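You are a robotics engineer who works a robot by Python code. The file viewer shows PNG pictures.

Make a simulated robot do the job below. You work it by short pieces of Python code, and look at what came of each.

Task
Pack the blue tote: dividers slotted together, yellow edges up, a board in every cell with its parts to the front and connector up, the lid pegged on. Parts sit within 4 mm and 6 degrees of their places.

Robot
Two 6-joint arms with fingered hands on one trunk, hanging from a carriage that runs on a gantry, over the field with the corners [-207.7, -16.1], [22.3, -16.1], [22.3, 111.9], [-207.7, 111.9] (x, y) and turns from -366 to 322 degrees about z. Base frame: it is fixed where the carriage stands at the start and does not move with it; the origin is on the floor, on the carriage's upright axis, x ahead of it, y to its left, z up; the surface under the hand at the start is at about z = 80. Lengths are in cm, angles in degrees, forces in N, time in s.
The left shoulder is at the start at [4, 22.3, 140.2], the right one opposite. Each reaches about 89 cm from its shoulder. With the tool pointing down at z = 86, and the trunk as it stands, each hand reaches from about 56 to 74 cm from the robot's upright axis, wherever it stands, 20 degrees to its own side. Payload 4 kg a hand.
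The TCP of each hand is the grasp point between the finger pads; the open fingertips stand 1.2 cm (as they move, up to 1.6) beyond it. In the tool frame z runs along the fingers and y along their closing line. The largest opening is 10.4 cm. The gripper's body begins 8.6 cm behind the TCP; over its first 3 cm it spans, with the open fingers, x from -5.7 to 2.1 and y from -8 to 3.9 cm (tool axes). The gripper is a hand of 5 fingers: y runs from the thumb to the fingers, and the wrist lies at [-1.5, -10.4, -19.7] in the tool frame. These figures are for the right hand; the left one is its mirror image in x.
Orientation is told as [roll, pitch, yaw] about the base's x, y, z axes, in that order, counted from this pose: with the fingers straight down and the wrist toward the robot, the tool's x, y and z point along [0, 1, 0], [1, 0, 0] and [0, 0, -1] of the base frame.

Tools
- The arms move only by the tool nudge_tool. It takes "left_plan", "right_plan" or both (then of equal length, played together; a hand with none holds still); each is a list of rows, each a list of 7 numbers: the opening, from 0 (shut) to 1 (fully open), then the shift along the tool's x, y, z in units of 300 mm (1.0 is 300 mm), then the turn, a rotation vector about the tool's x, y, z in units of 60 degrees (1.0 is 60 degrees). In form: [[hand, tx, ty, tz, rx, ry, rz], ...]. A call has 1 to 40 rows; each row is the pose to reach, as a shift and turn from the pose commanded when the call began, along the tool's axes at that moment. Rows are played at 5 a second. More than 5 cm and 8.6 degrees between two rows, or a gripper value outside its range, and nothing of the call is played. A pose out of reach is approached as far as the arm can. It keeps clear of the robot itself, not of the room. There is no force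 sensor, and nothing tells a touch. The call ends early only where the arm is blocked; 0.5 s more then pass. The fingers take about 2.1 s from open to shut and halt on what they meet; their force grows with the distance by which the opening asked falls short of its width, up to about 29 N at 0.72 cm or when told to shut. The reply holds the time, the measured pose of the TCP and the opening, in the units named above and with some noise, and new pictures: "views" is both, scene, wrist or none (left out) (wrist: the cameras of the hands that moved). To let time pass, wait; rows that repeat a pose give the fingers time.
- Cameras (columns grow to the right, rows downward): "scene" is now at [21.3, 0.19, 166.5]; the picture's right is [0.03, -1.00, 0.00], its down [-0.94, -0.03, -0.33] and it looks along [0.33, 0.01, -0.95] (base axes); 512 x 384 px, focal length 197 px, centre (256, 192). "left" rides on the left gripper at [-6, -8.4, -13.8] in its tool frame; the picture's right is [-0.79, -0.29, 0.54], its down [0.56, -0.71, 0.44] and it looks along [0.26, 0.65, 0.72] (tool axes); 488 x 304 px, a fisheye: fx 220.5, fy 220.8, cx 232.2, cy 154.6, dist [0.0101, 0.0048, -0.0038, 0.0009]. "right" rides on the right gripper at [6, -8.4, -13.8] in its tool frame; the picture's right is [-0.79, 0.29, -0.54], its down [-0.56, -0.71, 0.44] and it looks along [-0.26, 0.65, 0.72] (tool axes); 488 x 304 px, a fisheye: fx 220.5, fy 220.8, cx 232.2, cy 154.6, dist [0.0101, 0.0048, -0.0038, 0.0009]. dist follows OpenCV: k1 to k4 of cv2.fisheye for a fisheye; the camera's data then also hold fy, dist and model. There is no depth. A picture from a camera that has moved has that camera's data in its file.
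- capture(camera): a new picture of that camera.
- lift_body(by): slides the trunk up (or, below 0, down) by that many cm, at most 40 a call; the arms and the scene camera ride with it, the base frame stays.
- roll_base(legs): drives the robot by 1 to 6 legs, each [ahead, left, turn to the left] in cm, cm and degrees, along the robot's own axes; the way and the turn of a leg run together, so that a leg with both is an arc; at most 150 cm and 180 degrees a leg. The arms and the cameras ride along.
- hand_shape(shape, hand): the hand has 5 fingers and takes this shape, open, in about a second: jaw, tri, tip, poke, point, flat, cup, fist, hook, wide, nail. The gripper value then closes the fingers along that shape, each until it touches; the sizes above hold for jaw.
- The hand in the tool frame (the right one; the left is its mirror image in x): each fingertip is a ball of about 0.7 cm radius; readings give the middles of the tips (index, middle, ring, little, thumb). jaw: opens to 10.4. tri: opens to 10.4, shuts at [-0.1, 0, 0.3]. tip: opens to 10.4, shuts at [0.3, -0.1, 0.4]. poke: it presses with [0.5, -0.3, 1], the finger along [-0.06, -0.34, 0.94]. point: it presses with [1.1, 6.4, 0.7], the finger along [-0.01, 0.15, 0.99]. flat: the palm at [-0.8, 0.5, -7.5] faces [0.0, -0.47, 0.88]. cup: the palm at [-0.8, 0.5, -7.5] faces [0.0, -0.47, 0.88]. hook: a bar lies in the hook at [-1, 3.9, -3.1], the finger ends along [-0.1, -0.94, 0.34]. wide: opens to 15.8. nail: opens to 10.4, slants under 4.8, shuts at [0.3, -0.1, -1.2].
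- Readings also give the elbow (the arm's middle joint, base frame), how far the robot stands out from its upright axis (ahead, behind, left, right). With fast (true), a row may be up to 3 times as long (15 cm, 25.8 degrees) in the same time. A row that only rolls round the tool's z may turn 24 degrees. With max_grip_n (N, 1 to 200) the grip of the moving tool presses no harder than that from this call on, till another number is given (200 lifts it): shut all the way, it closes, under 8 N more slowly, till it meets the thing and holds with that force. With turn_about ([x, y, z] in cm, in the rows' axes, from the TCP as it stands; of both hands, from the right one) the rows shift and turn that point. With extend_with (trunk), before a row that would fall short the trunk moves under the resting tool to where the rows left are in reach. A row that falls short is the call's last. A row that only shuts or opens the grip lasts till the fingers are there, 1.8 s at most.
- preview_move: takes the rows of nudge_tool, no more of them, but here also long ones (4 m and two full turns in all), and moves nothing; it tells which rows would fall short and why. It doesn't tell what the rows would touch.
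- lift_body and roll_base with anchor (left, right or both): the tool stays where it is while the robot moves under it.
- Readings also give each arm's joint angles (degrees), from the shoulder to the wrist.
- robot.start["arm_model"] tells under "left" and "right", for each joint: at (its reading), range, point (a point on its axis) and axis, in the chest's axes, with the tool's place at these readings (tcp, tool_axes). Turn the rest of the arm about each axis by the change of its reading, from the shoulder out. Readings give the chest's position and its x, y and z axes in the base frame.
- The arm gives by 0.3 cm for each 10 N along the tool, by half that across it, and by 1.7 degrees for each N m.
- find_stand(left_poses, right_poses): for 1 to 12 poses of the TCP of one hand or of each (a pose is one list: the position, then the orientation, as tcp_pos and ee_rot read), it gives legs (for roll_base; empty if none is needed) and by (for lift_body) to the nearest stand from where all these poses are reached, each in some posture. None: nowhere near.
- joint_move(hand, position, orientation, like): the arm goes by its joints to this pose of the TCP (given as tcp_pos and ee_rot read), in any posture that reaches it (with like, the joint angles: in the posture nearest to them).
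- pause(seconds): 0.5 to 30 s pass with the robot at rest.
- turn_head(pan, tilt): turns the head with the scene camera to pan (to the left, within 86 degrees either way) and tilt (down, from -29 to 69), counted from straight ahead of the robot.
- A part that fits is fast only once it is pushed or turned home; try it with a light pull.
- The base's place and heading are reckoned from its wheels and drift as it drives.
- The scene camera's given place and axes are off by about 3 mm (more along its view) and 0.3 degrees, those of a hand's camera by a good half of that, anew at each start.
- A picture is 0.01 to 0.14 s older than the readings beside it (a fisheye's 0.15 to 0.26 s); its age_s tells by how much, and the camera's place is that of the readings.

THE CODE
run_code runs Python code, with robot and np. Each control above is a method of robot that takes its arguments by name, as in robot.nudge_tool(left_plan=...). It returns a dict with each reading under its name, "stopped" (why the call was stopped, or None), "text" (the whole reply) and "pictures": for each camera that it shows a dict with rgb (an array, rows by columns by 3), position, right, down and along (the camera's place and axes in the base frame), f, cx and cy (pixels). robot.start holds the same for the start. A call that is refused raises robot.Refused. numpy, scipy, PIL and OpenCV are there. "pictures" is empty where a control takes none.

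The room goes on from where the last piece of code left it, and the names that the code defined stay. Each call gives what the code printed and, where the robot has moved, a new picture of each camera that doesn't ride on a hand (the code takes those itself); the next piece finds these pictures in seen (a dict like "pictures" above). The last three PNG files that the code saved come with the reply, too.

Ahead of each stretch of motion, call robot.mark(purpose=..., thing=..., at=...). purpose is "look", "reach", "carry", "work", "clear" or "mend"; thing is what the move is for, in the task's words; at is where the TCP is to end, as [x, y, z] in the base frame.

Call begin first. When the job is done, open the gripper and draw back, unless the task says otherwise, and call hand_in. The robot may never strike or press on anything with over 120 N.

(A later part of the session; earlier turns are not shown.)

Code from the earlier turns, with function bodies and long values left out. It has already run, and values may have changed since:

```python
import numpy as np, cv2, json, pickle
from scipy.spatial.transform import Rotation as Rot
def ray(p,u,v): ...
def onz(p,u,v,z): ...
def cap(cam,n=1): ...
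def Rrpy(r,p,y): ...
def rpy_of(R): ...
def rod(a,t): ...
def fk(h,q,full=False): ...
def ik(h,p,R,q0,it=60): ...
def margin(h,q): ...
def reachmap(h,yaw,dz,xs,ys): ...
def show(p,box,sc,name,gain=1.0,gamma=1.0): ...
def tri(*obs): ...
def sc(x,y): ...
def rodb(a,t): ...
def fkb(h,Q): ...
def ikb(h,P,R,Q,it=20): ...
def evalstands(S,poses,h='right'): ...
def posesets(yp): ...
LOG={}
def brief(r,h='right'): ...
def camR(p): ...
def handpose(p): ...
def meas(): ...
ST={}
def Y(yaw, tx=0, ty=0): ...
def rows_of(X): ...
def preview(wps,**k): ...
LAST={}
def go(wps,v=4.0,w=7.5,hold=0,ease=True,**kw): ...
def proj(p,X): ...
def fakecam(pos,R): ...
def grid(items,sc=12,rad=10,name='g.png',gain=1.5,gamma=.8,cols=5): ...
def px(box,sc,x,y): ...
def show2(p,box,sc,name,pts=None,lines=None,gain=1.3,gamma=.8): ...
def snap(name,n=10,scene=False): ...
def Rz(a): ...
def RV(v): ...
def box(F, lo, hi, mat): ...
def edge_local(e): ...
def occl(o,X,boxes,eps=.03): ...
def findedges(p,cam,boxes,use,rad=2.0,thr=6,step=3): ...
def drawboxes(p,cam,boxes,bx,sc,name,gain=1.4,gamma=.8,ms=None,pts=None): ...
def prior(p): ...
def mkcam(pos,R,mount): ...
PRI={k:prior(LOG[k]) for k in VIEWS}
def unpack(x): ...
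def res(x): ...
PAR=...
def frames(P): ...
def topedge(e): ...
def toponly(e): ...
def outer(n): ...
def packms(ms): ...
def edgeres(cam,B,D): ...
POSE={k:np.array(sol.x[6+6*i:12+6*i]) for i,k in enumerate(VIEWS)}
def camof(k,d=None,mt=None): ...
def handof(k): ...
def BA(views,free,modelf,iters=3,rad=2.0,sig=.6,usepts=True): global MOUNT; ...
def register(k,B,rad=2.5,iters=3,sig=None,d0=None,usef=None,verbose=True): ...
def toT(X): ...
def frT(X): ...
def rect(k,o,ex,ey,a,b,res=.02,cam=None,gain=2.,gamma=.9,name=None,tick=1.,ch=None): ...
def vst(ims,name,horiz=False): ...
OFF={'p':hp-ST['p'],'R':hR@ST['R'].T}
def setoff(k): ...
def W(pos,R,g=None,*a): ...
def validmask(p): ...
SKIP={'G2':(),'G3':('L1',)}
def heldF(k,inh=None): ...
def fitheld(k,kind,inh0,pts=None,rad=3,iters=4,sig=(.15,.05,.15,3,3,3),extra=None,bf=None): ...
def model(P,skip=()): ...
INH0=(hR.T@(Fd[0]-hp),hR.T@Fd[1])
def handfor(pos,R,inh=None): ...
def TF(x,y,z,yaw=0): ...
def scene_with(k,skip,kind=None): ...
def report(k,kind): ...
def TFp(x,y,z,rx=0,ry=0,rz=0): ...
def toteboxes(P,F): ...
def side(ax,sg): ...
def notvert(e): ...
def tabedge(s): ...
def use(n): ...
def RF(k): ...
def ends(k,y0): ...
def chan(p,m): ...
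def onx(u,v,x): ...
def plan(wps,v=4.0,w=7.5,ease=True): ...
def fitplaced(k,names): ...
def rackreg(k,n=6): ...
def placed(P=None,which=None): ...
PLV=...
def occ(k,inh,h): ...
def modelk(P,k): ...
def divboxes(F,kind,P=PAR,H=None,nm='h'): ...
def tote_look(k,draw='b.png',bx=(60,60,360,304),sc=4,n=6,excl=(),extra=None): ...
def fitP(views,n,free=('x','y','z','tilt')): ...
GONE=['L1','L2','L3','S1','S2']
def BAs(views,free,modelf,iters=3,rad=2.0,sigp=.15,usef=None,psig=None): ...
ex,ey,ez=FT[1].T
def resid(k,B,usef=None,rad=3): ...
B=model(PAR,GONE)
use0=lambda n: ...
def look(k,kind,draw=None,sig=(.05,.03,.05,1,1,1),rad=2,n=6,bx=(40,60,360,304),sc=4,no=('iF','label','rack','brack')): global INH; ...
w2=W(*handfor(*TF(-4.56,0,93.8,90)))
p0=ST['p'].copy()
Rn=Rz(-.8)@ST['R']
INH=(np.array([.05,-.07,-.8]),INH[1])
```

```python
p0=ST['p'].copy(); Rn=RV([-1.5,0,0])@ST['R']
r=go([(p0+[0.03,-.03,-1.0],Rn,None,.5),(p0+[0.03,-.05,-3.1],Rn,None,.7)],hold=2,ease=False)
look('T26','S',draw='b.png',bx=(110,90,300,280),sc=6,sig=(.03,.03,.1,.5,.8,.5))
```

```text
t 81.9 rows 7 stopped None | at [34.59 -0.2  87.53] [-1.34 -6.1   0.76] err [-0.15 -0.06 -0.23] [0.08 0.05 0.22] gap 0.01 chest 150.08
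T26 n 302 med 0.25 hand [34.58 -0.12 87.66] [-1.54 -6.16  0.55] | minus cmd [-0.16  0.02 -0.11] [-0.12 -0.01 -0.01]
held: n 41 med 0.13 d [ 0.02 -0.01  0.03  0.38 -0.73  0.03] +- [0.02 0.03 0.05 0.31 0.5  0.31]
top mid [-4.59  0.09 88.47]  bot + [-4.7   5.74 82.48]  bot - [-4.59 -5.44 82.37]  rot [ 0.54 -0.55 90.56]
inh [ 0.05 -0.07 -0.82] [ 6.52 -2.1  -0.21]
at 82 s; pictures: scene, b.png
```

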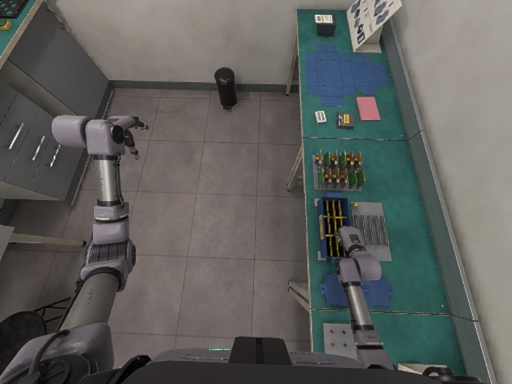

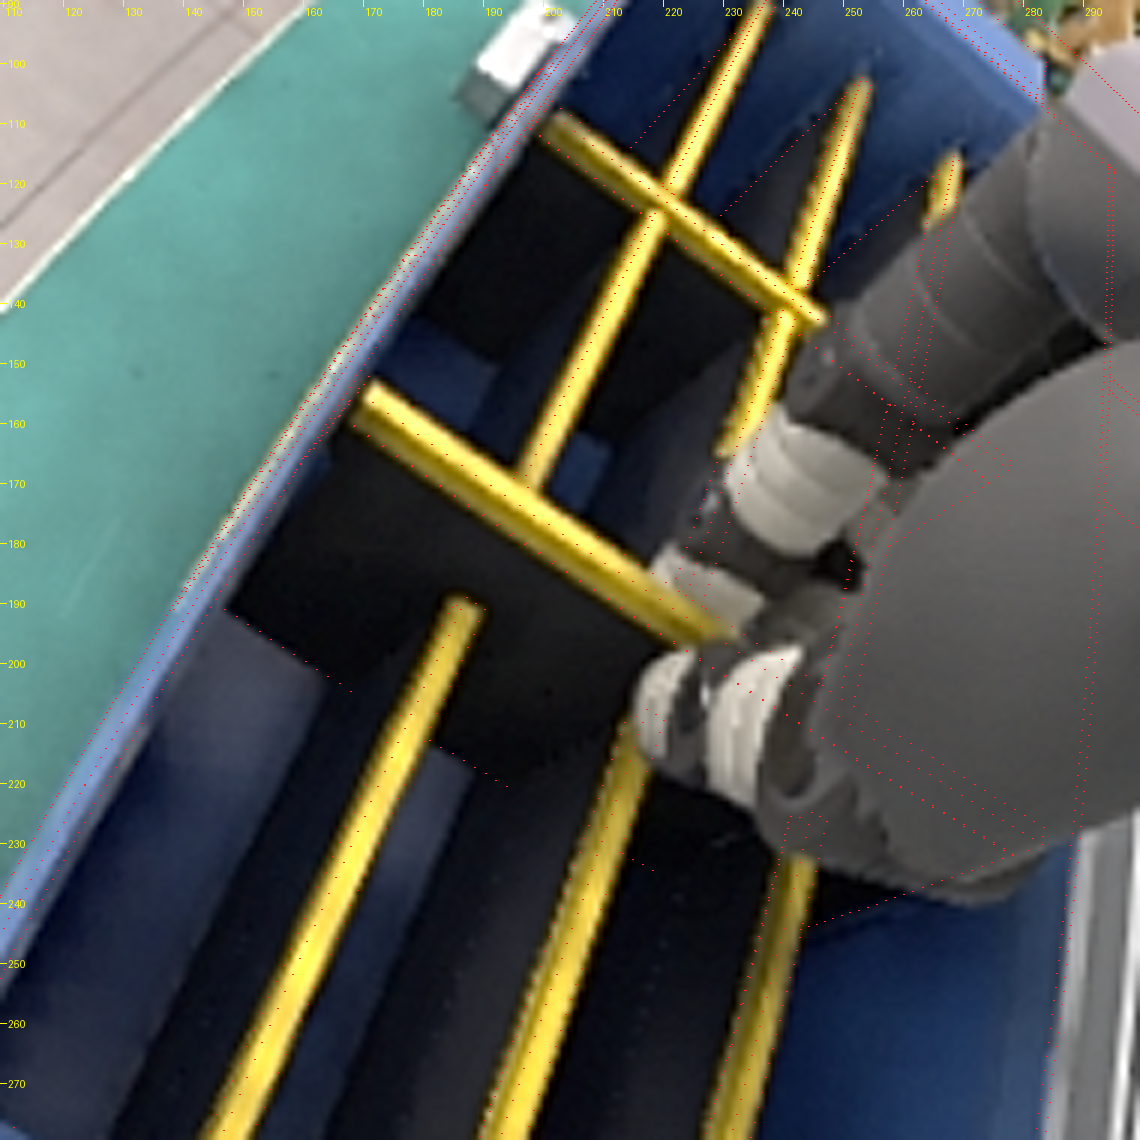

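```python
robot.mark(purpose='clear',thing='short divider',at=[34.5,0,91])
r=go([(ST['p'],ST['R'],.13)])
INTOTE=['mid','back','front','far','near']; PAR['Pnearx']=-4.55
p=tote_look('T27',excl=('Pnear',),bx=(110,90,300,280),sc=5,draw='a.png')
p0=ST['p'].copy()
r=go([(p0+[0,0,3.2],Rz(-4)@ST['R'],None,2.5),W([37,-1,97],Y(-45))],hold=2)
p=tote_look('T28',excl=('Pnear',),bx=(40,60,300,304),sc=5)
fitP(['T27','T28'],'near'); fitP(['T27','T28'],'far')
```

```text
t 83.4 rows 1 stopped None | at [34.74 -0.4  87.75] [-1.5  -6.17  0.76] err [-0.   -0.26 -0.01] [-0.08 -0.01  0.21] gap 1.69 chest 150.09
T27 n 412 med 0.26 hand [34.69 -0.21 87.72] [-1.88 -6.26  0.62] | minus cmd [-0.06 -0.07 -0.04] [-0.45 -0.11  0.03]
t 86.0 rows 12 stopped None | at [37.09 -1.11 97.  ] [  0.33   0.01 -45.19] err [ 0.03 -0.18 -0.04] [-0.21 -0.34 -0.17] gap 1.66 chest 150.08
T28 n 666 med 0.14 hand [37.18 -0.94 97.03] [  0.1   -0.13 -45.28] | minus cmd [ 0.13 -0.01 -0.01] [-0.48 -0.28 -0.25]
near dx,dy,dz,pitch [ 0.04  0.    0.02 -0.05] +- [0.01 0.15 0.04 0.67] [25, 52]
far dx,dy,dz,pitch [-0.01  0.    0.01  0.12] +- [0.02 0.15 0.05 0.49] [18, 53]
at 86 s; pictures: scene, a.png, b.png
```

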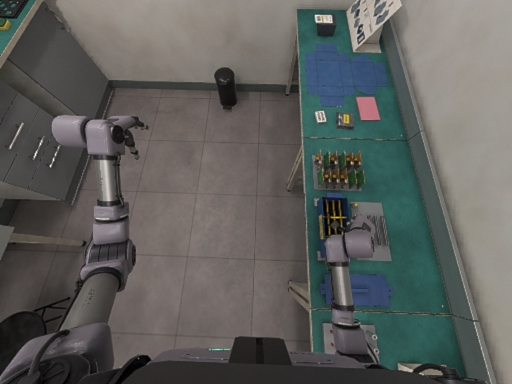

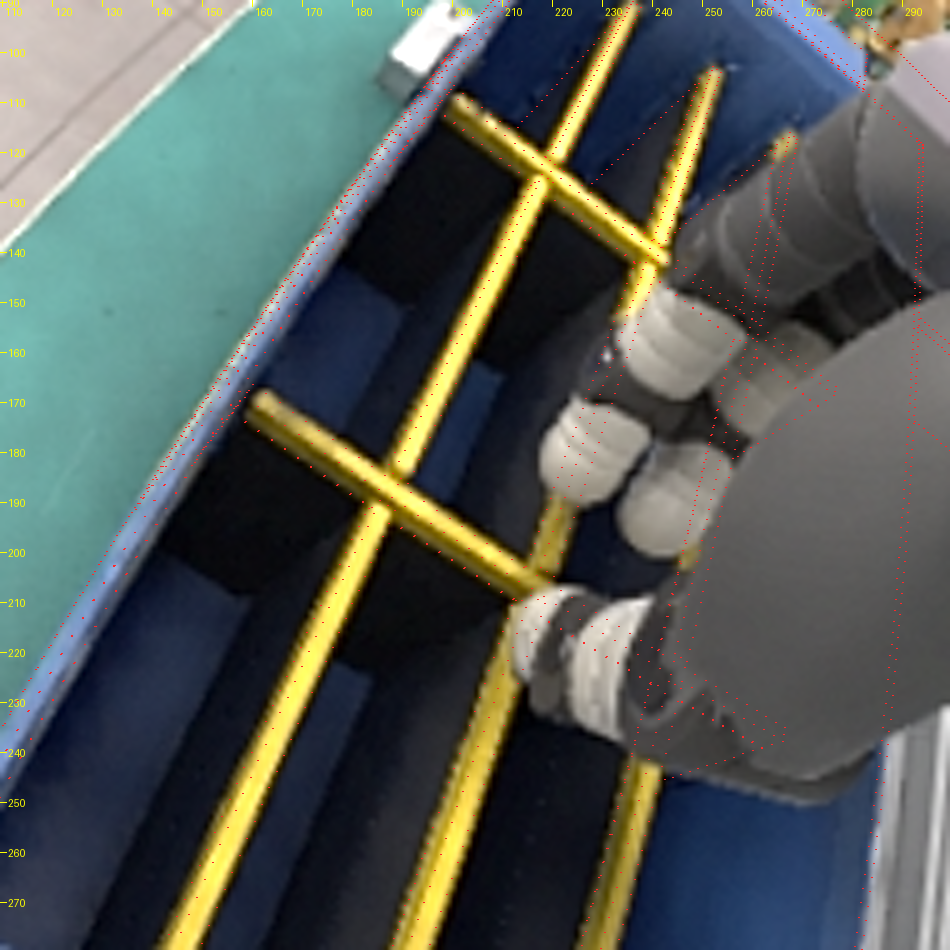

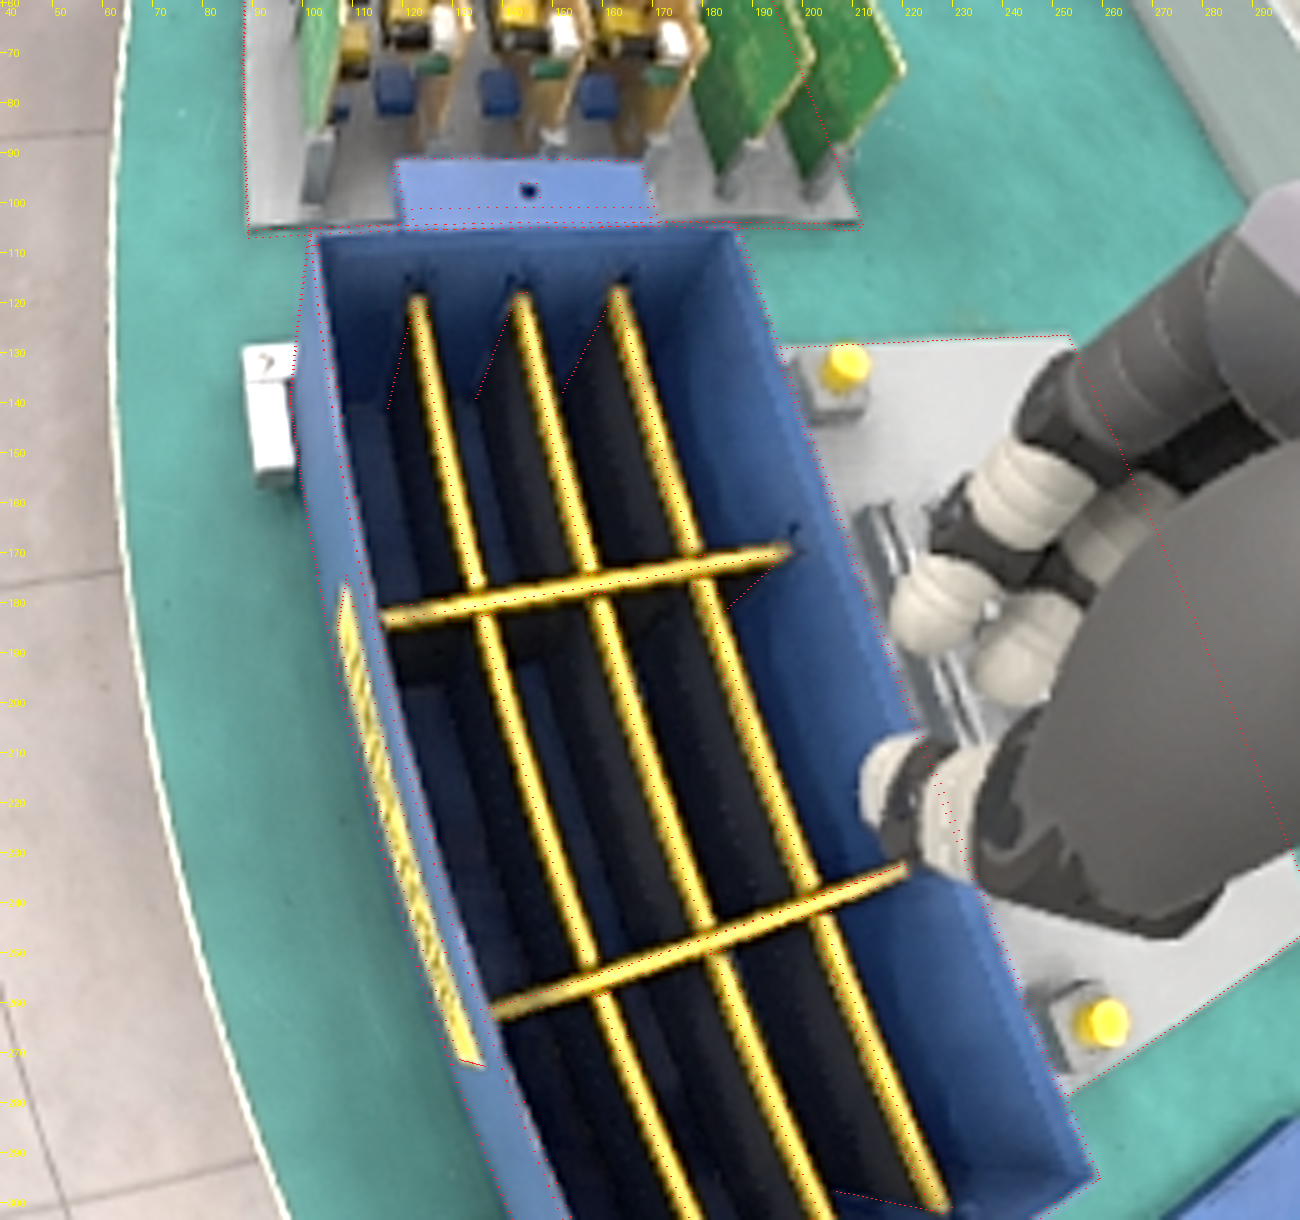

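```python
PAR['Pnearx']=-4.51
for k in('T27','T28'): SKIP[k]=tuple(GONE); PLV[k]=list(INTOTE)
ims=[]
for k,bx in(('W1',(100,50,240,170)),('T28',(85,10,225,130)),('W2',(15,20,175,160)),('T11',(0,0,140,150))):
    ims.append(show(LOG[k],bx,6,None,1.5,.8))
vst(ims[:2],'a.png',True); vst(ims[2:],'b.png',True)
```

```text
at 86 s; pictures: a.png, b.png
```

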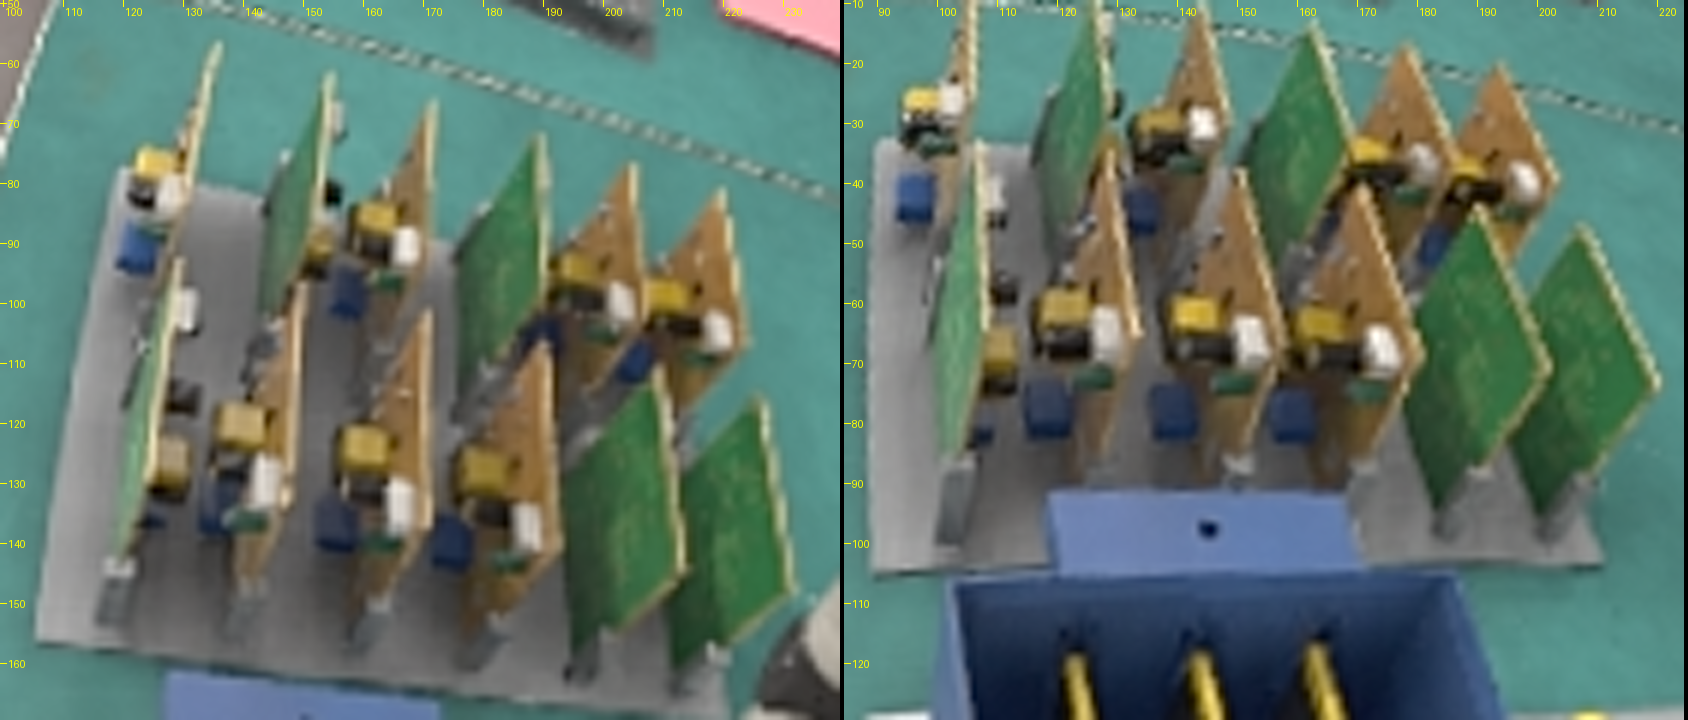

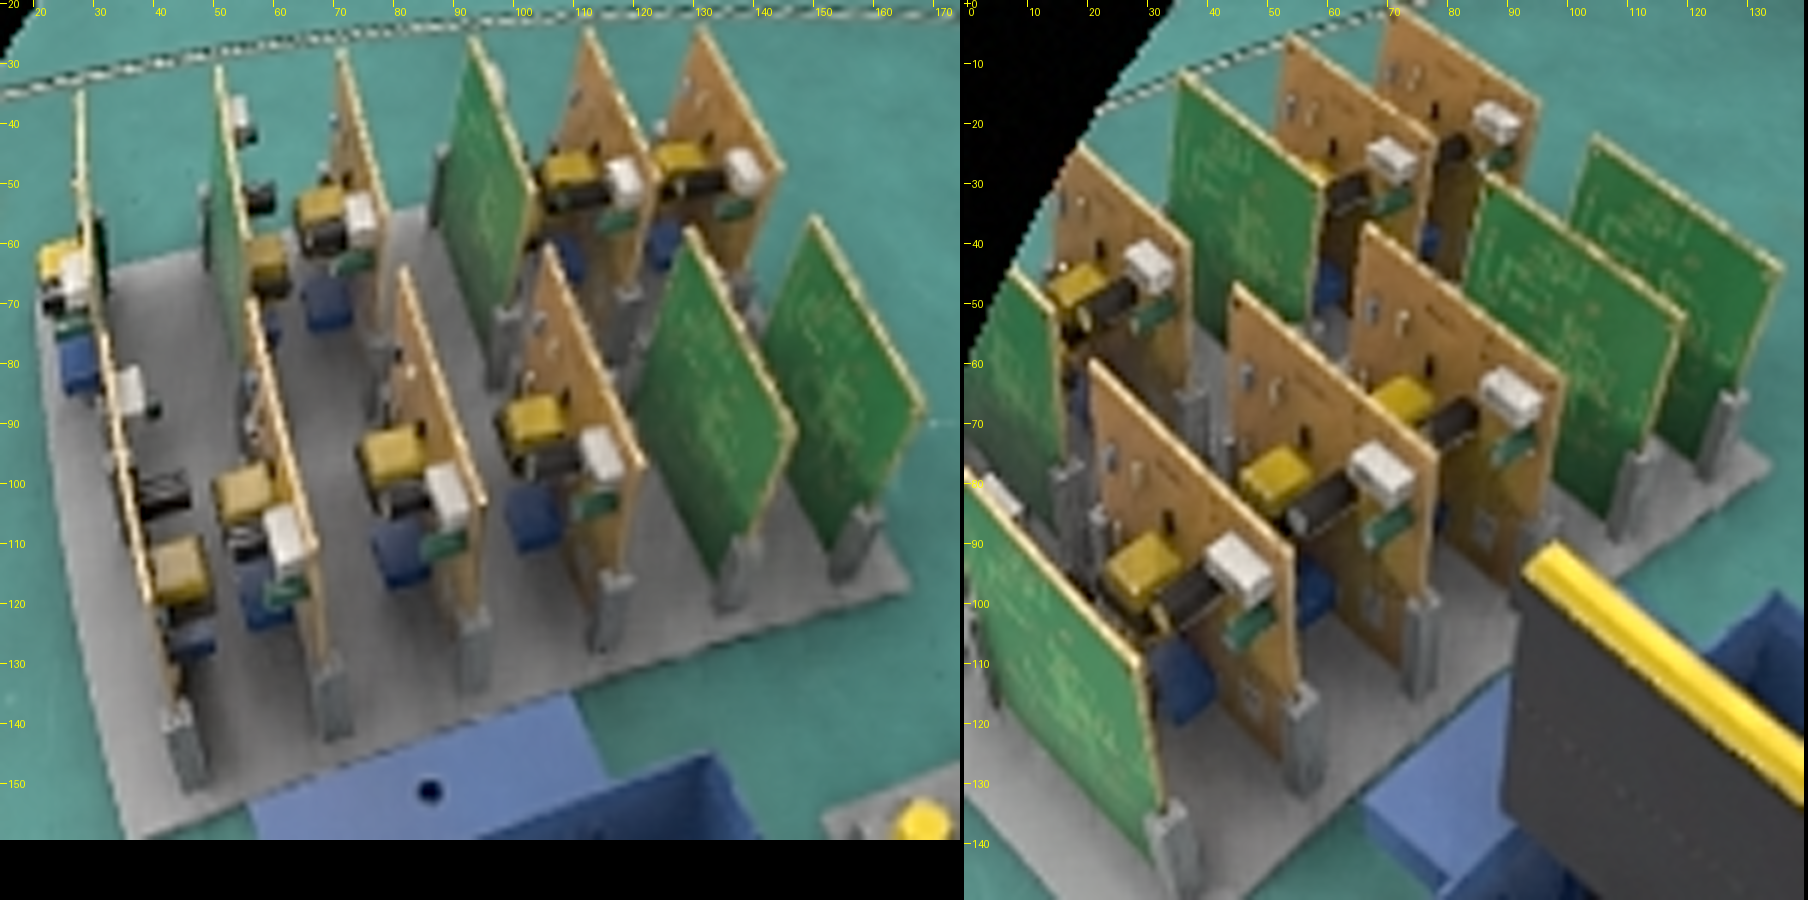

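```python
def pW1(x,y): return (camof('W1'),100+x/6-.5,50+y/6-.5)
def pT28(x,y): return (camof('T28'),85+(x-844)/6-.5,10+y/6-.5)
def pW2(x,y): return (camof('W2'),15+x/6-.5,20+y/6-.5)
def pT11(x,y): return (camof('T11'),(x-964)/6-.5,y/6-.5)
def pR0(x,y): return (camof('PR0'),x/7-.5,20+y/7-.5)
C={ # (+x corner, -x corner)
'n1':([pW1(179,257),pW2(97,330),pR0(360,230),pT28(978,143)],[pW2(152,605),pT11(1139,664),pR0(141,385)]),
'n2':([pW1(303,283),pW2(251,299),pT11(1094,361),pR0(444,289),pT28(1110,150)],[pW1(290,505),pW2(314,547),pT11(1291,550),pR0(221,457),pT28(1138,338)]),
'n3':([pW1(429,310),pW2(402,266),pT11(1237,285),pR0(539,365),pT28(1240,170)],[pW1(429,522),pW2(484,502),pT11(1435,457),pR0(316,532),pT28(1282,347)]),
'n4':([pW1(546,339),pW2(548,245),pT11(1367,226),pR0(645,440),pT28(1363,186)],[pW1(557,545),pW2(644,466),pT11(1563,381),pR0(423,624),pT28(1420,356)]),
'n5':([pW1(659,366),pW2(688,228),pT11(1486,174),pR0(767,528),pT28(1479,206)],[pW1(683,570),pW2(795,434),pT11(1683,315),pR0(551,728),pT28(1548,369)]),
'n6':([pW1(761,397),pW2(813,215),pT11(1594,135),pR0(887,618),pT28(1582,226)],[pW1(792,590),pW2(926,408),pT11(1783,268),pR0(681,831),pT28(1659,380)]),
'f1':([pW1(218,41),pW2(80,91),pR0(608,85)],[pR0(417,190),pW2(88,240)]),
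'f2':([pW1(330,72),pW2(218,66),pR0(697,144)],[pR0(506,256),pW2(241,230)]),
'f3':([pW1(433,100),pW2(341,48),pR0(782,203),pT11(1083,146)],[pW2(385,212),pR0(589,324),pT11(1190,243),pT28(1228,122)]),
'f4':([pW1(541,134),pW2(472,35),pR0(888,269),pT11(1184,72),pT28(1311,28)],[pW2(535,195),pR0(703,402),pT11(1322,181),pT28(1352,147)]),
'f5':([pW1(633,163),pW2(588,28),pR0(982,337),pT11(1290,36),pT28(1410,45)],[pW2(658,177),pR0(800,482),pT11(1435,142),pT28(1459,163)]),
'f6':([pW1(721,190),pW2(700,28),pR0(1092,412),pT28(1499,63)],[pW1(746,341),pW2(783,167),pR0(918,568),pT11(1540,103),pT28(1558,180)])}
for n,(a,b) in C.items(): print(n,*tri(*a),*tri(*b))
print('conn outer corner -x top',tri(pW2(440,512),pT11(1391,494),pT28(1243,359),pW1(391,527)))
print('conn outer +x top',tri(pW2(424,470),pT11(1349,458),pT28(1233,322),pW1(386,482)))
print('trafo outer +x top',tri(pW2(360,437),pT11(1241,472),pT28(1170,300),pW1(342,425)))
print('trafo outer -x top',tri(pW2(371,472),pT11(1274,497),pT28(1172,322),pW1(341,458)))
print('post top',tri(pW2(473,622),pT11(1423,597),pT28(1238,465)))
```

```text
n1 [67.94  4.38 88.22] [0.02, 0.17, 0.17, 0.02] [60.12  4.24 88.1 ] [0.07, 0.06, 0.01]
n2 [67.85  0.5  88.31] [0.03, 0.02, 0.11, 0.05, 0.12] [60.14  0.45 88.21] [0.05, 0.03, 0.03, 0.05, 0.08]
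n3 [67.88 -3.52 88.25] [0.09, 0.11, 0.09, 0.11, 0.07] [60.16 -3.48 88.28] [0.11, 0.1, 0.07, 0.05, 0.12]
n4 [67.87 -7.52 88.25] [0.06, 0.05, 0.11, 0.02, 0.04] [60.14 -7.45 88.3 ] [0.08, 0.15, 0.07, 0.02, 0.08]
n5 [ 67.99 -11.71  88.17] [0.07, 0.03, 0.05, 0.04, 0.03] [ 60.14 -11.65  88.29] [0.01, 0.1, 0.01, 0.04, 0.13]
n6 [ 67.87 -15.7   88.24] [0.05, 0.07, 0.03, 0.04, 0.06] [ 60.09 -15.6   88.39] [0.05, 0.07, 0.06, 0.09, 0.21]
f1 [77.87  4.47 88.24] [0.12, 0.1, 0.2] [70.12  4.3  88.77] [0.47, 0.47]
f2 [77.9   0.33 88.19] [0.11, 0.11, 0.17] [70.14  0.36 88.32] [0.21, 0.21]
f3 [77.35 -3.63 88.28] [0.45, 0.41, 0.13, 0.94] [69.85 -3.41 88.43] [0.11, 0.2, 0.06, 0.19]
f4 [77.82 -7.72 88.19] [0.08, 0.16, 0.02, 0.16, 0.16] [70.   -7.66 88.26] [0.08, 0.09, 0.07, 0.09]
f5 [ 77.67 -11.48  88.3 ] [0.08, 0.12, 0.04, 0.12, 0.06] [ 69.8  -11.34  88.4 ] [0.16, 0.22, 0.07, 0.1]
f6 [ 77.87 -15.46  88.22] [0.1, 0.08, 0.07, 0.05] [ 69.86 -15.3   88.45] [0.15, 0.14, 0.33, 0.06, 0.16]
conn outer corner -x top (array([60.67, -2.74, 87.28]), [0.16, 0.05, 0.06, 0.1])
conn outer +x top (array([62.03, -2.65, 87.35]), [0.09, 0.04, 0.05, 0.07])
trafo outer +x top (array([65.19, -1.85, 85.29]), [0.08, 0.09, 0.08, 0.1])
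trafo outer -x top (array([63.68, -1.7 , 85.7 ]), [0.12, 0.1, 0.14, 0.05])
post top (array([59.96, -3.5 , 83.86]), [0.07, 0.12, 0.05])
at 86 s; pictures: none, as the robot has not moved
```

```python
BRD={'n1':(64.0,4.32,-1),'n2':(64.0,.48,1),'n3':(64.0,-3.5,1),'n4':(64.0,-7.49,1),'n5':(64.0,-11.68,-1),'n6':(64.0,-15.66,-1),
     'f1':(73.9,4.47,1),'f2':(73.9,.33,-1),'f3':(73.9,-3.5,1),'f4':(73.9,-7.68,-1),'f5':(73.9,-11.45,1),'f6':(73.9,-15.43,1)}
ROWY=[3.4,.5,-2.4,-5.3]; COLX=[30.1,39,47.9]
L=[];nm=[]
for n,(x,y,s) in BRD.items():
    for z in(87.7,96.8): L.append([x,y,z,90 if n in('n1','n5') else -88]); nm.append(n)
for c,x in enumerate(COLX):
    for y in(ROWY[0],ROWY[3]):
        for z in(89,96.8): L.append([x,y,z,-88 if c<2 else 92]); nm.append('c%d'%c)
S=[[x,y,hd,zc] for x in(19,22) for y in range(24,40,2) for hd in(-10,-5,0,5,10) for zc in(144,146,148,150)]
Q,e,mg,sv=evalstands(S,L)
ok=(e<.1); score=np.where(ok,np.minimum(mg,sv*5),-e-1)
print(nm)
o=np.argsort(-(score.min(1)+0.05*score.mean(1)))[:8]
for i in o: print(S[i],ok[i].sum(),score[i].min().round(1),score[i].round(0).astype(int).tolist())
keep=[j for j,n in enumerate(nm) if n!='n5']
o=np.argsort(-(score[:,keep].min(1)+0.05*score[:,keep].mean(1)))[:8]
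print()
for i in o: print(S[i],ok[i].sum(),score[i,keep].min().round(1),score[i].round(0).astype(int).tolist())
```

```text
['n1', 'n1', 'n2', 'n2', 'n3', 'n3', 'n4', 'n4', 'n5', 'n5', 'n6', 'n6', 'f1', 'f1', 'f2', 'f2', 'f3', 'f3', 'f4', 'f4', 'f5', 'f5', 'f6', 'f6', 'c0', 'c0', 'c0', 'c0', 'c1', 'c1', 'c1', 'c1', 'c2', 'c2', 'c2', 'c2']
[22, 34, 5, 150] 36 5.0 [31, 24, 22, 22, 27, 23, 32, 24, 9, 25, 41, 28, 19, 18, 23, 23, 27, 28, 31, 29, 31, 31, 25, 34, 11, 5, 13, 6, 12, 8, 26, 21, 41, 26, 40, 26]
[19, 34, 10, 148] 36 4.3 [33, 29, 27, 17, 32, 18, 35, 19, 12, 28, 40, 24, 24, 21, 28, 22, 32, 24, 36, 26, 33, 28, 27, 31, 11, 5, 12, 4, 14, 11, 25, 20, 38, 24, 36, 23]
[22, 34, 5, 148] 36 3.0 [29, 23, 22, 20, 27, 20, 32, 21, 19, 24, 41, 25, 19, 18, 23, 23, 27, 24, 31, 26, 35, 28, 33, 31, 10, 3, 11, 4, 11, 6, 25, 20, 37, 22, 39, 27]
[19, 32, 10, 150] 36 1.8 [34, 29, 24, 20, 29, 20, 34, 21, 10, 29, 43, 26, 22, 22, 26, 25, 29, 26, 31, 28, 28, 30, 22, 33, 8, 2, 14, 7, 12, 7, 27, 23, 41, 26, 39, 24]
[22, 34, 0, 148] 36 1.8 [26, 16, 18, 17, 23, 23, 28, 24, 12, 18, 37, 27, 15, 14, 19, 18, 23, 23, 27, 28, 30, 31, 25, 34, 9, 2, 15, 9, 9, 4, 27, 21, 32, 24, 37, 28]
[22, 34, 10, 150] 36 1.4 [36, 33, 26, 20, 31, 20, 36, 21, 15, 29, 43, 27, 23, 22, 27, 23, 31, 24, 35, 26, 36, 29, 32, 32, 11, 5, 10, 1, 14, 10, 22, 16, 35, 24, 34, 21]
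[22, 34, 5, 146] 36 0.7 [28, 23, 22, 17, 27, 17, 32, 17, 24, 25, 37, 21, 19, 18, 23, 21, 27, 21, 32, 23, 36, 25, 38, 27, 8, 1, 9, 2, 10, 5, 23, 16, 33, 19, 35, 20]
[22, 32, 10, 150] 36 0.5 [36, 32, 24, 20, 29, 20, 34, 21, 21, 31, 41, 25, 21, 21, 25, 23, 29, 24, 33, 25, 37, 27, 34, 30, 8, 1, 10, 3, 10, 5, 23, 17, 36, 22, 34, 22]

[22, 38, -5, 146] 35 9.7 [21, 11, 19, 17, 23, 23, 28, 25, -3, 11, 37, 29, 15, 13, 19, 18, 23, 22, 26, 27, 24, 31, 15, 35, 15, 11, 17, 11, 14, 10, 32, 20, 26, 27, 28, 30]
[22, 36, 0, 148] 35 7.7 [26, 17, 20, 20, 25, 23, 30, 24, -1, 17, 39, 28, 17, 16, 21, 21, 25, 25, 29, 30, 28, 33, 22, 36, 13, 8, 15, 8, 13, 9, 29, 21, 34, 26, 37, 27]
[22, 36, 0, 150] 35 7.2 [28, 19, 21, 20, 25, 26, 30, 27, -3, 18, 38, 31, 18, 16, 21, 21, 25, 25, 25, 30, 19, 34, 7, 38, 14, 9, 17, 9, 14, 10, 30, 25, 34, 30, 36, 32]
[19, 34, 10, 150] 35 6.1 [34, 30, 27, 20, 31, 21, 36, 22, -2, 27, 44, 28, 24, 24, 28, 25, 31, 27, 29, 29, 25, 31, 18, 35, 12, 7, 14, 6, 15, 12, 26, 21, 41, 27, 38, 29]
[19, 36, 0, 146] 35 6.2 [24, 14, 20, 20, 25, 22, 30, 22, -3, 14, 39, 26, 17, 16, 21, 21, 25, 25, 27, 30, 22, 33, 12, 36, 12, 6, 18, 12, 13, 8, 31, 20, 30, 27, 33, 28]
[22, 36, -5, 148] 35 5.6 [23, 12, 16, 15, 21, 20, 26, 26, -3, 13, 34, 31, 14, 11, 17, 16, 21, 20, 24, 25, 19, 29, 6, 32, 12, 6, 19, 13, 11, 6, 28, 23, 25, 24, 28, 31]
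[22, 34, 5, 150] 36 5.0 [31, 24, 22, 22, 27, 23, 32, 24, 9, 25, 41, 28, 19, 18, 23, 23, 27, 28, 31, 29, 31, 31, 25, 34, 11, 5, 13, 6, 12, 8, 26, 21, 41, 26, 40, 26]
[19, 36, 10, 150] 35 4.6 [34, 30, 29, 20, 34, 21, 38, 23, -3, 24, 46, 29, 26, 25, 30, 26, 31, 28, 28, 30, 22, 33, 12, 37, 16, 10, 13, 5, 19, 17, 26, 20, 40, 28, 36, 28]
at 86 s; pictures: none, as the robot has not moved
```

```python
FB=frames(PAR)[2]
BL={n:((np.array([x,y,0])-FB[0])@FB[1],s) for n,(x,y,s) in BRD.items()}   # in the board rack's frame
PAR.update(bL=3.9,bH=7.65,bT=.08,btop=88.25)
def boardboxes(F,nm,parts=True,P=PAR):
    # F: middle of the top edge; +y is the parts side, connector at -x
    B={'b'+nm:box(F,[-P['bL'],-P['bT'],-P['bH']],[P['bL'],P['bT'],0],'yellow')}
    if parts:
        B['pT'+nm]=box(F,[-.45,0,-4.5],[1.25,1.8,-2.8],'x'); B['pC'+nm]=box(F,[-3.4,0,-1.5],[-1.95,.8,-.9],'x')
        B['pK'+nm]=box(F,[-2.0,0,-3.8],[-1.0,1.8,-2.8],'x'); B['pB'+nm]=box(F,[-1.9,0,-7.0],[-.2,1.6,-5.6],'x'); B['pG'+nm]=box(F,[-3.1,0,-2.7],[-2.5,1.3,-2.1],'x')
    return B
def BF(n,P=None):
    P=P or PAR; FB=frames(P)[2]; l,s=BL[n]; return FB[0]+FB[1]@l+[0,0,P['btop']],FB[1]@Rz(0 if s>0 else 180)
INRACK=list(BL); INCELL={}
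def scene(P=None,skip=()):
    P=P or PAR; B=model(P,GONE); B.update(placed(P)); FT=frames(P)[0]
    for n in INRACK:
        if n not in skip: B.update(boardboxes(BF(n,P),n))
    for n,(l,R) in INCELL.items():
        if n not in skip: B.update(boardboxes((FT[0]+FT[1]@l,FT[1]@R),n))
    return B
_use=use
def use(n):
    if n[0]=='b' and n[1:] in INRACK: return toponly
    return _use(n)
robot.mark(purpose='reach',thing='board',at=[64,0.5,87.8])
c0=np.array(LAST['r']['chest position']); A0=np.array(LAST['r']['chest axes']).T; m0=handpose(LOG['T28'])
r=robot.roll_base(legs=[[20,-.7,5]]); brief(r)
r=robot.pause(seconds=.5); LAST['r']=r; brief(r); print(r['chest axes'])
m1=meas(); Rm=m1[1]@m0[1].T; print(np.degrees(Rot.from_matrix(Rm).as_rotvec()))
a=np.degrees(Rot.from_matrix(np.array(r['chest axes']).T@A0.T).as_rotvec())[2]; print(a)
c1=np.array(r['chest position']); ST['p']=c1+Rz(a)@(ST['p']-c0); ST['p'][2]=LOG['T28']['cmd'][0][2]; ST['R']=Rz(a)@ST['R']
print(ST['p'],rpy_of(ST['R']),m1[0],rpy_of(m1[1]))
p=snap('B0',n=8,scene=True); PRI['B0']=prior(p); POSE['B0']=np.zeros(6)
drawboxes(p,camof('B0'),{a:b for a,b in scene().items() if a[:4]!='ribs'},(20,60,300,304),5,'b.png',gain=1.5)
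```

```text
t 87.8 stopped None pos [59.53, 2.31, 96.92] rot [0.2, 0.1, -40.0] gap 1.66 base [21.36, 34.91, 5.3] chest [21.25, 34.83, 149.99]
t 88.3 stopped None pos [59.67, 2.37, 96.91] rot [0.2, 0.1, -40.0] gap 1.66 base [21.06, 34.92, 5.3] chest [21.3, 34.83, 149.99]
[[0.9956, 0.0932, 0.0], [-0.0932, 0.9956, 0.0], [0.0, 0.0, 1.0]]
[ 0.11 -0.02  5.29]
5.084422170400013
[59.57  2.59 97.04] [  0.24   0.4  -39.94] [59.65  2.37 97.04] [  0.43   0.07 -39.91]
at 88 s; pictures: scene, b.png
```

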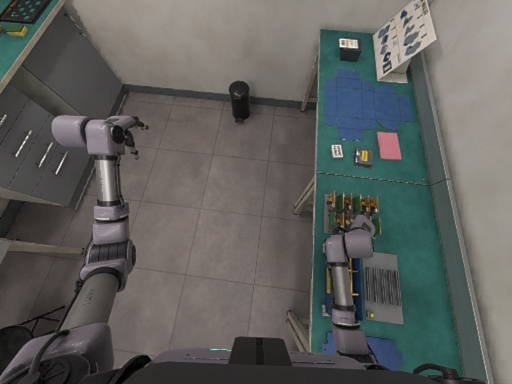

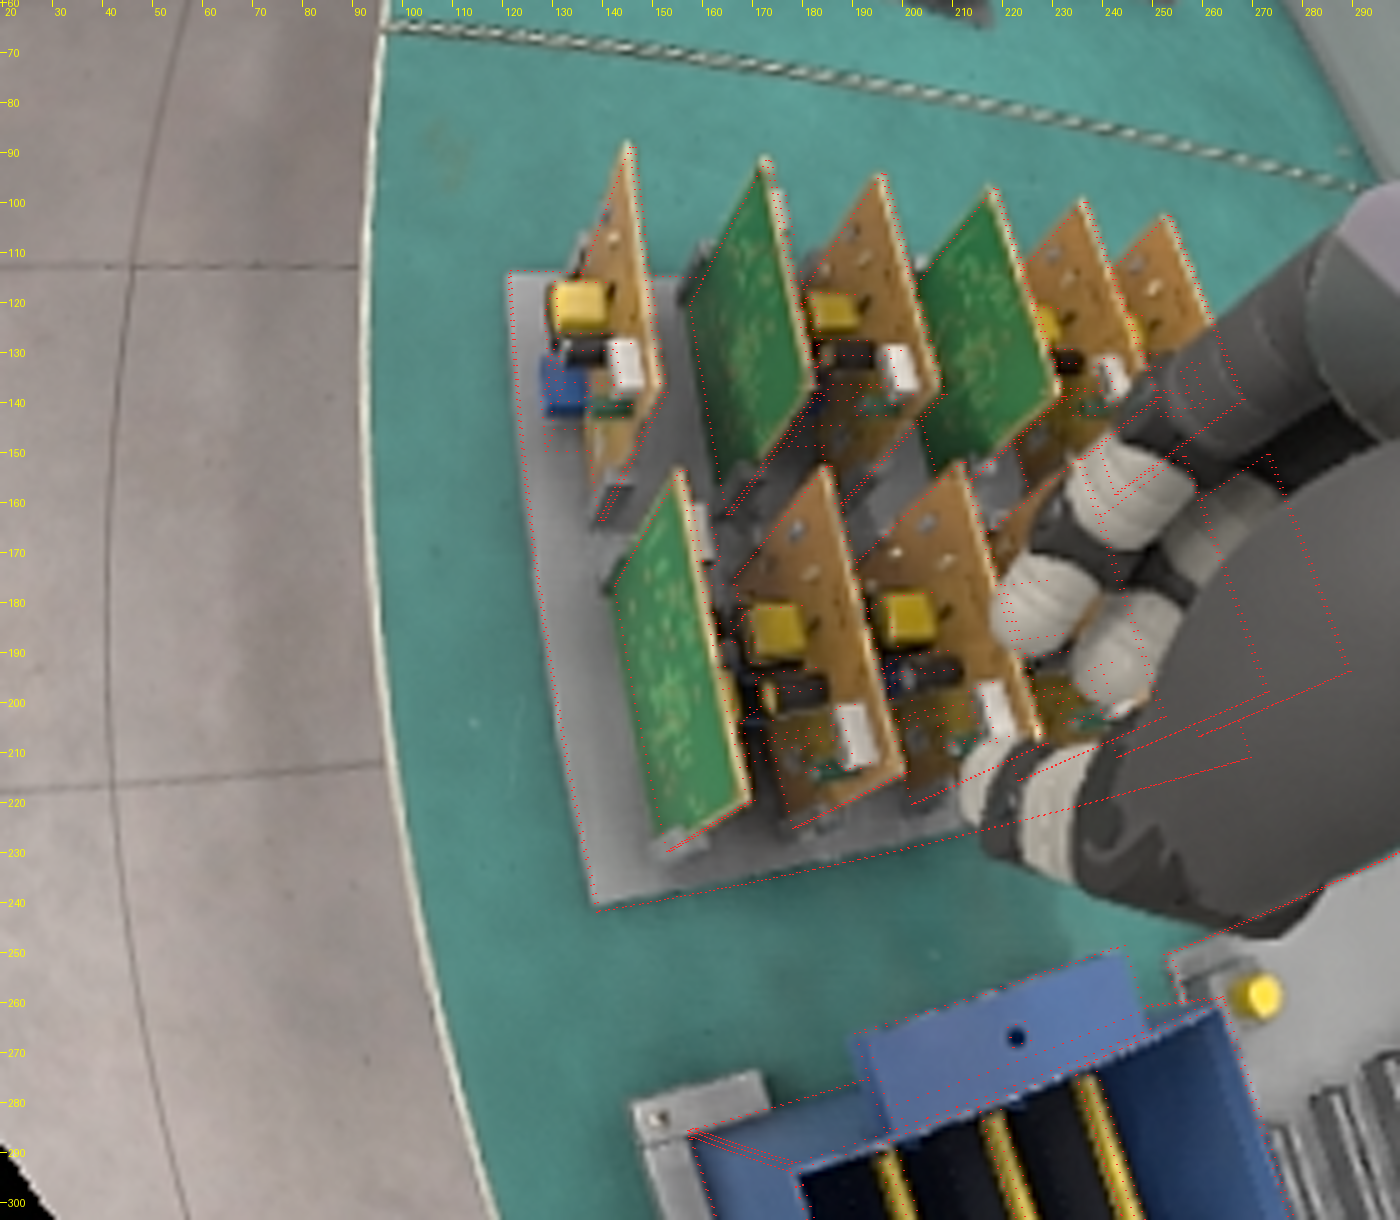

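```python
def reg(k,n=6,skip=(),no=('iF','label'),occF=None,draw=None,bx=(60,60,360,304),sc=4,sig=None,verbose=True,new=True):
    p=snap(k,n=n) if new else LOG[k]; PRI[k]=prior(p); POSE[k]=np.zeros(6); B=scene(skip=skip); B0=dict(B)
    if occF is not None: B['occ']=box(occF(k),[-4.3,-.4,-8],[4.3,2.2,.3],'dark')
    register(k,B,usef=lambda n: False if n in no else use(n),rad=3,sig=sig if sig is not None else [.15]*3+[.2]*3,verbose=verbose); setoff(k)
    if draw: drawboxes(p,camof(k),{a:b for a,b in B0.items() if a[:4]!='ribs' and a[0]!='p'},bx,sc,draw,gain=1.6)
    return B0
reg('B0',new=False); print(POSE['B0'])
OFF['p']=np.array([0.05,-.1,-.12]); OFF['R']=RV([-.1,-.2,-.1])
FL=np.diag([1.,-1,-1])   # board frame in the tool frame when the parts face the thumb
def grasp_pose(n,yaw,depth=.45,tilt=0):
    F=BF(n); R=Rz(PAR['byaw'])@Y(yaw+3,tilt); return F[0]+[0,0,-depth]+R@[0,.08,0],R
gp,gR=grasp_pose('n2',-90); print(gp,rpy_of(gR))
robot.mark(purpose='reach',thing='board',at=list(map(float,gp)))
r=go([W(gp+[-.6,0.2,4.5],Rz(6)@gR),W(gp+[0,0,2.2],gR,None,2.5),W(gp,gR,None,1.6)],hold=2)
reg('B1',draw='b.png',bx=(100,90,340,304),sc=5)
hp,hR=handof('B1'); print('board top in hand',hR.T@(BF('n2')[0]-hp),r['right_fingertips'])
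```

```text
B0 n 177 med 0.22 hand [59.77  2.43 97.  ] [  0.07   0.18 -40.06] | minus cmd [ 0.2  -0.17 -0.04] [-0.27 -0.06 -0.12]
[ 0.14 -0.02  0.01 -0.17  0.14 -0.11]
[64.   0.4 87.8] [  0.     0.   -87.04]
t 91.3 rows 11 stopped None | at [64.12  0.19 87.7 ] [  0.21  -0.17 -86.89] err [ 0.16 -0.31 -0.22] [-0.26 -0.41  0.05] gap 1.66 chest 150.05
B1 n 305 med 0.23 hand [64.21  0.13 87.63] [  0.27  -0.14 -86.97] | minus cmd [ 0.26 -0.37 -0.29] [-0.22 -0.48 -0.03]
board top in hand [-0.19 -0.36 -0.63] [[0.71, 1.4, 0.42], [-1.03, 1.41, 0.29], [-2.6, -0.7, -5.65], [-4.2, -0.94, -6.19], [-0.02, -1.47, 0.3]]
at 91 s; pictures: scene, b.png
```

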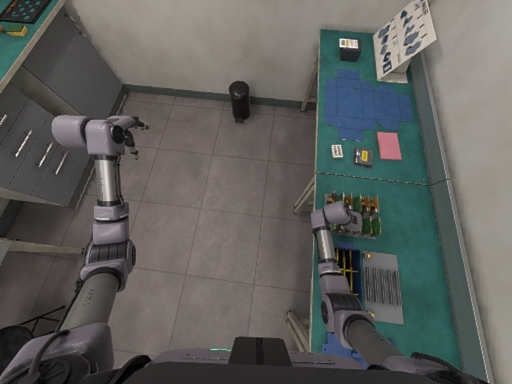

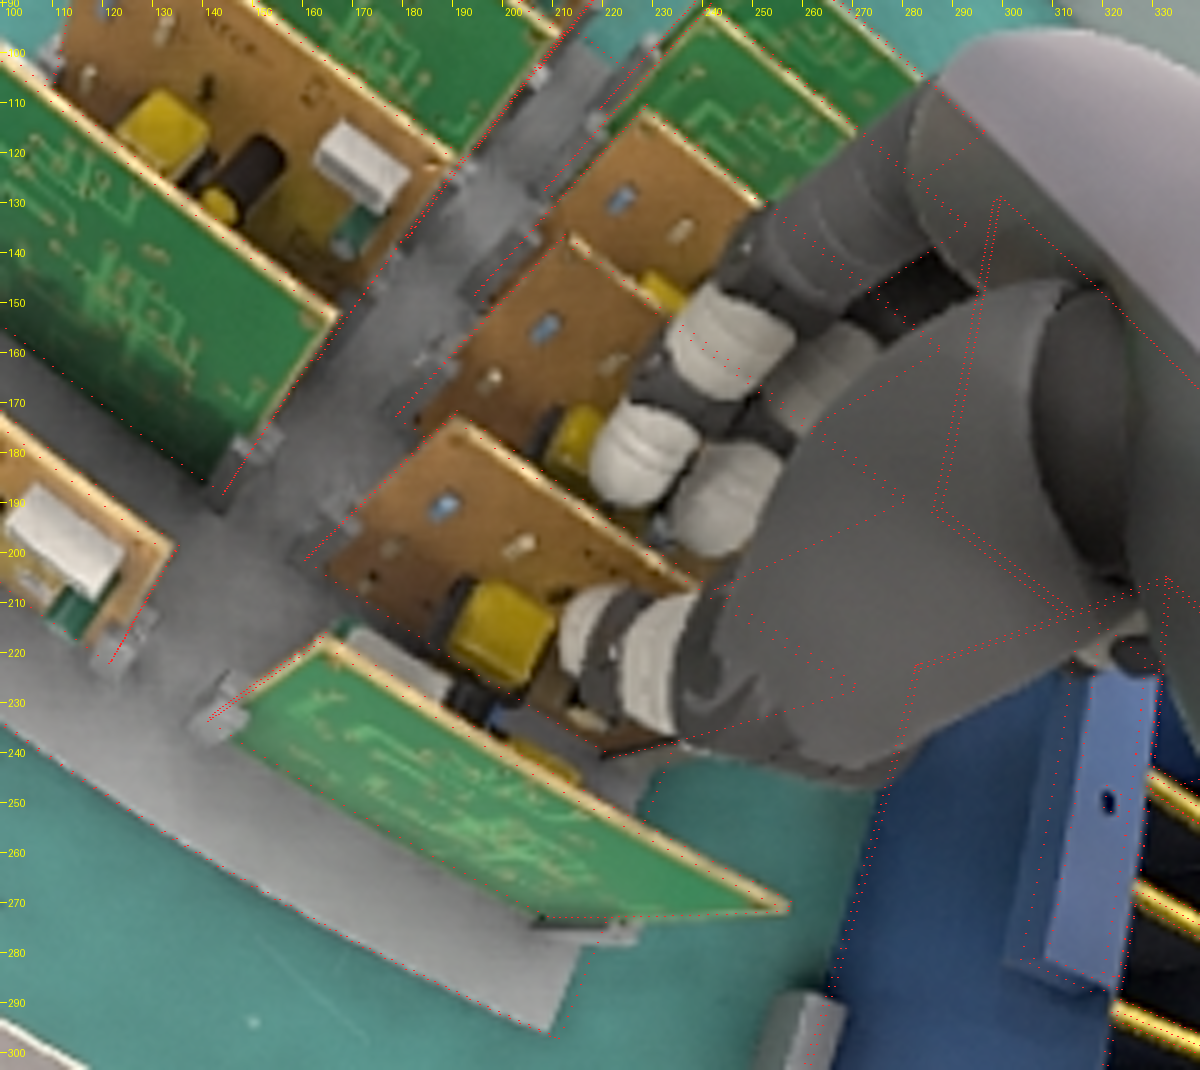

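```python
r=go([(ST['p']+[-0.1,.27,0.05],ST['R'],0.0)],hold=3,max_grip_n=16)
print(r['right_fingertips'])
reg('B2',skip=('n2',)); hp,hR=handof('B2'); F=BF('n2'); INH=(hR.T@(F[0]-hp),hR.T@F[1]); print(INH)
INRACK.remove('n2')
robot.mark(purpose='carry',thing='board',at=[30.1,0.6,88.7])
ROWF=[5.65,2.73,-.17,-3.1]   # front faces of the four rows
COLC=[-8.88,0,8.88]
def cellF(c,row,z,gap=.3): return TF(COLC[c],ROWF[row]-1.85-gap,z)
INH=(np.array([INH[0][0],-.08,INH[0][2]]),FL@RV([3,0,-3.5]))
OFF['p']=np.array([0.05,-.15,-.15]); OFF['R']=RV([-.1,-.25,-.05])
tp,tR=handfor(*cellF(0,1,97.3)); print(tp,rpy_of(tR))
p0=ST['p'].copy()
wps=[(p0+[0,0,3.6],ST['R'],None,1.6),(p0+[0,0,8.6],ST['R'],None,3),(p0+[-6,0,9.7],ST['R']),W(tp+[6,0,.5],tR),W(tp,tR)]
preview(wps)
r=go(wps,hold=2)
B=reg('B3',occF=heldF); print(r['right_fingertips'])
B.update(boardboxes(heldF('B3'),'h'))
vst([show(LOG['B2'],(140,140,300,270),6,None,1.6,.8),show(LOG['B3'],(140,140,300,270),6,None,1.6,.8)],'a.png',True)
drawboxes(LOG['B3'],camof('B3'),{a:b for a,b in B.items() if a[:4]!='ribs'},(60,90,320,304),5,'b.png',gain=1.6)
```

```text
t 92.5 rows 4 stopped None | at [63.99  0.39 87.93] [  0.26  -0.1  -86.94] err [ 0.14 -0.38 -0.04] [-0.18 -0.46 -0.  ] gap 0.0 chest 150.05
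[[0.57, 0.62, 0.46], [-0.98, 0.45, 0.42], [-2.6, -0.7, -5.65], [-4.2, -0.94, -6.19], [0.09, -0.79, 0.4]]
B2 n 310 med 0.20 hand [64.1   0.44 87.75] [  0.24  -0.24 -87.01] | minus cmd [ 0.25 -0.33 -0.22] [-0.33 -0.45 -0.07]
(array([-0.1 , -0.04, -0.5 ]), array([[ 1.  ,  0.05,  0.  ],
       [ 0.05, -1.  ,  0.  ],
       [ 0.  , -0.  , -1.  ]]))
[30.24  0.34 96.81] [ -0.09  -3.   -86.53]
Traceback (most recent call last):
  File "code78", line 15, in <module>
    preview(wps)
    ~~~~~~~^^^^^
  File "code12", line 47, in preview
    rows=rows_of(plan(wps,**k)); r=robot.preview_move(right_plan=rows); print(len(rows),'rows:',r['text']); return r
                 ~~~~^^^^^^^^^
  File "code49", line 12, in plan
    RVs.append(rv); G.append(G[-1] if wp[2] is None else wp[2]); V.append(wp[3] if len(wp)>3 else v)
                                      ~~^^^
IndexError: tuple index out of range
at 92 s; pictures: scene
```

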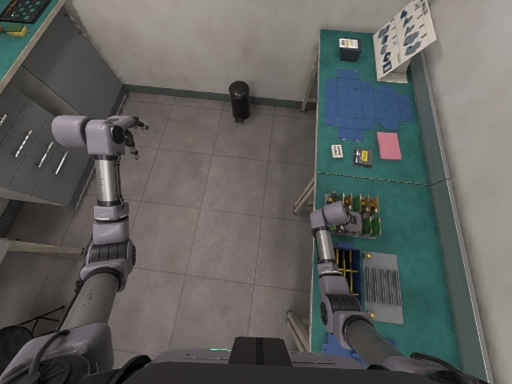

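```python
wps=[(p0+[0,0,3.6],ST['R'],None,1.6),(p0+[0,0,8.6],ST['R'],None,3),(p0+[-5,0,9.8],ST['R'],None),W(tp+[6,0,.5],tR),W(tp,tR)]
preview(wps)
r=go(wps,hold=2)
B=reg('B3',occF=heldF); print(r['right_fingertips'])
B.update(boardboxes(heldF('B3'),'h'))
vst([show(LOG['B2'],(140,140,300,270),6,None,1.6,.8),show(LOG['B3'],(140,140,300,270),6,None,1.6,.8)],'a.png',True)
drawboxes(LOG['B3'],camof('B3'),{a:b for a,b in B.items() if a[:4]!='ribs'},(60,90,320,304),5,'b.png',gain=1.6)
```

```text
14 rows: every row is in reach
right fingertips at the last pose, as now bent (base frame): [[30.8, -0.3, 96.2], [29.2, -0.3, 96.3], [27.5, 1.1, 102.3], [25.9, 1.4, 102.8], [30.1, 1.1, 96.4]]
t 95.8 rows 16 stopped None | at [30.3   0.5  96.75] [  0.01  -2.94 -86.67] err [ 0.12  0.01 -0.21] [-0.03 -0.35 -0.19] gap 0.0 chest 150.05
B3 n 578 med 0.16 hand [30.49  0.82 96.9 ] [ -0.45  -3.01 -86.76] | minus cmd [ 0.3   0.33 -0.05] [-0.13  0.11 -0.3 ]
[[0.59, 0.42, 0.42], [-0.99, 0.38, 0.37], [-2.73, -0.38, -6.5], [-4.31, -0.7, -7.05], [-0.01, -0.68, 0.39]]
at 96 s; pictures: scene, a.png, b.png
```

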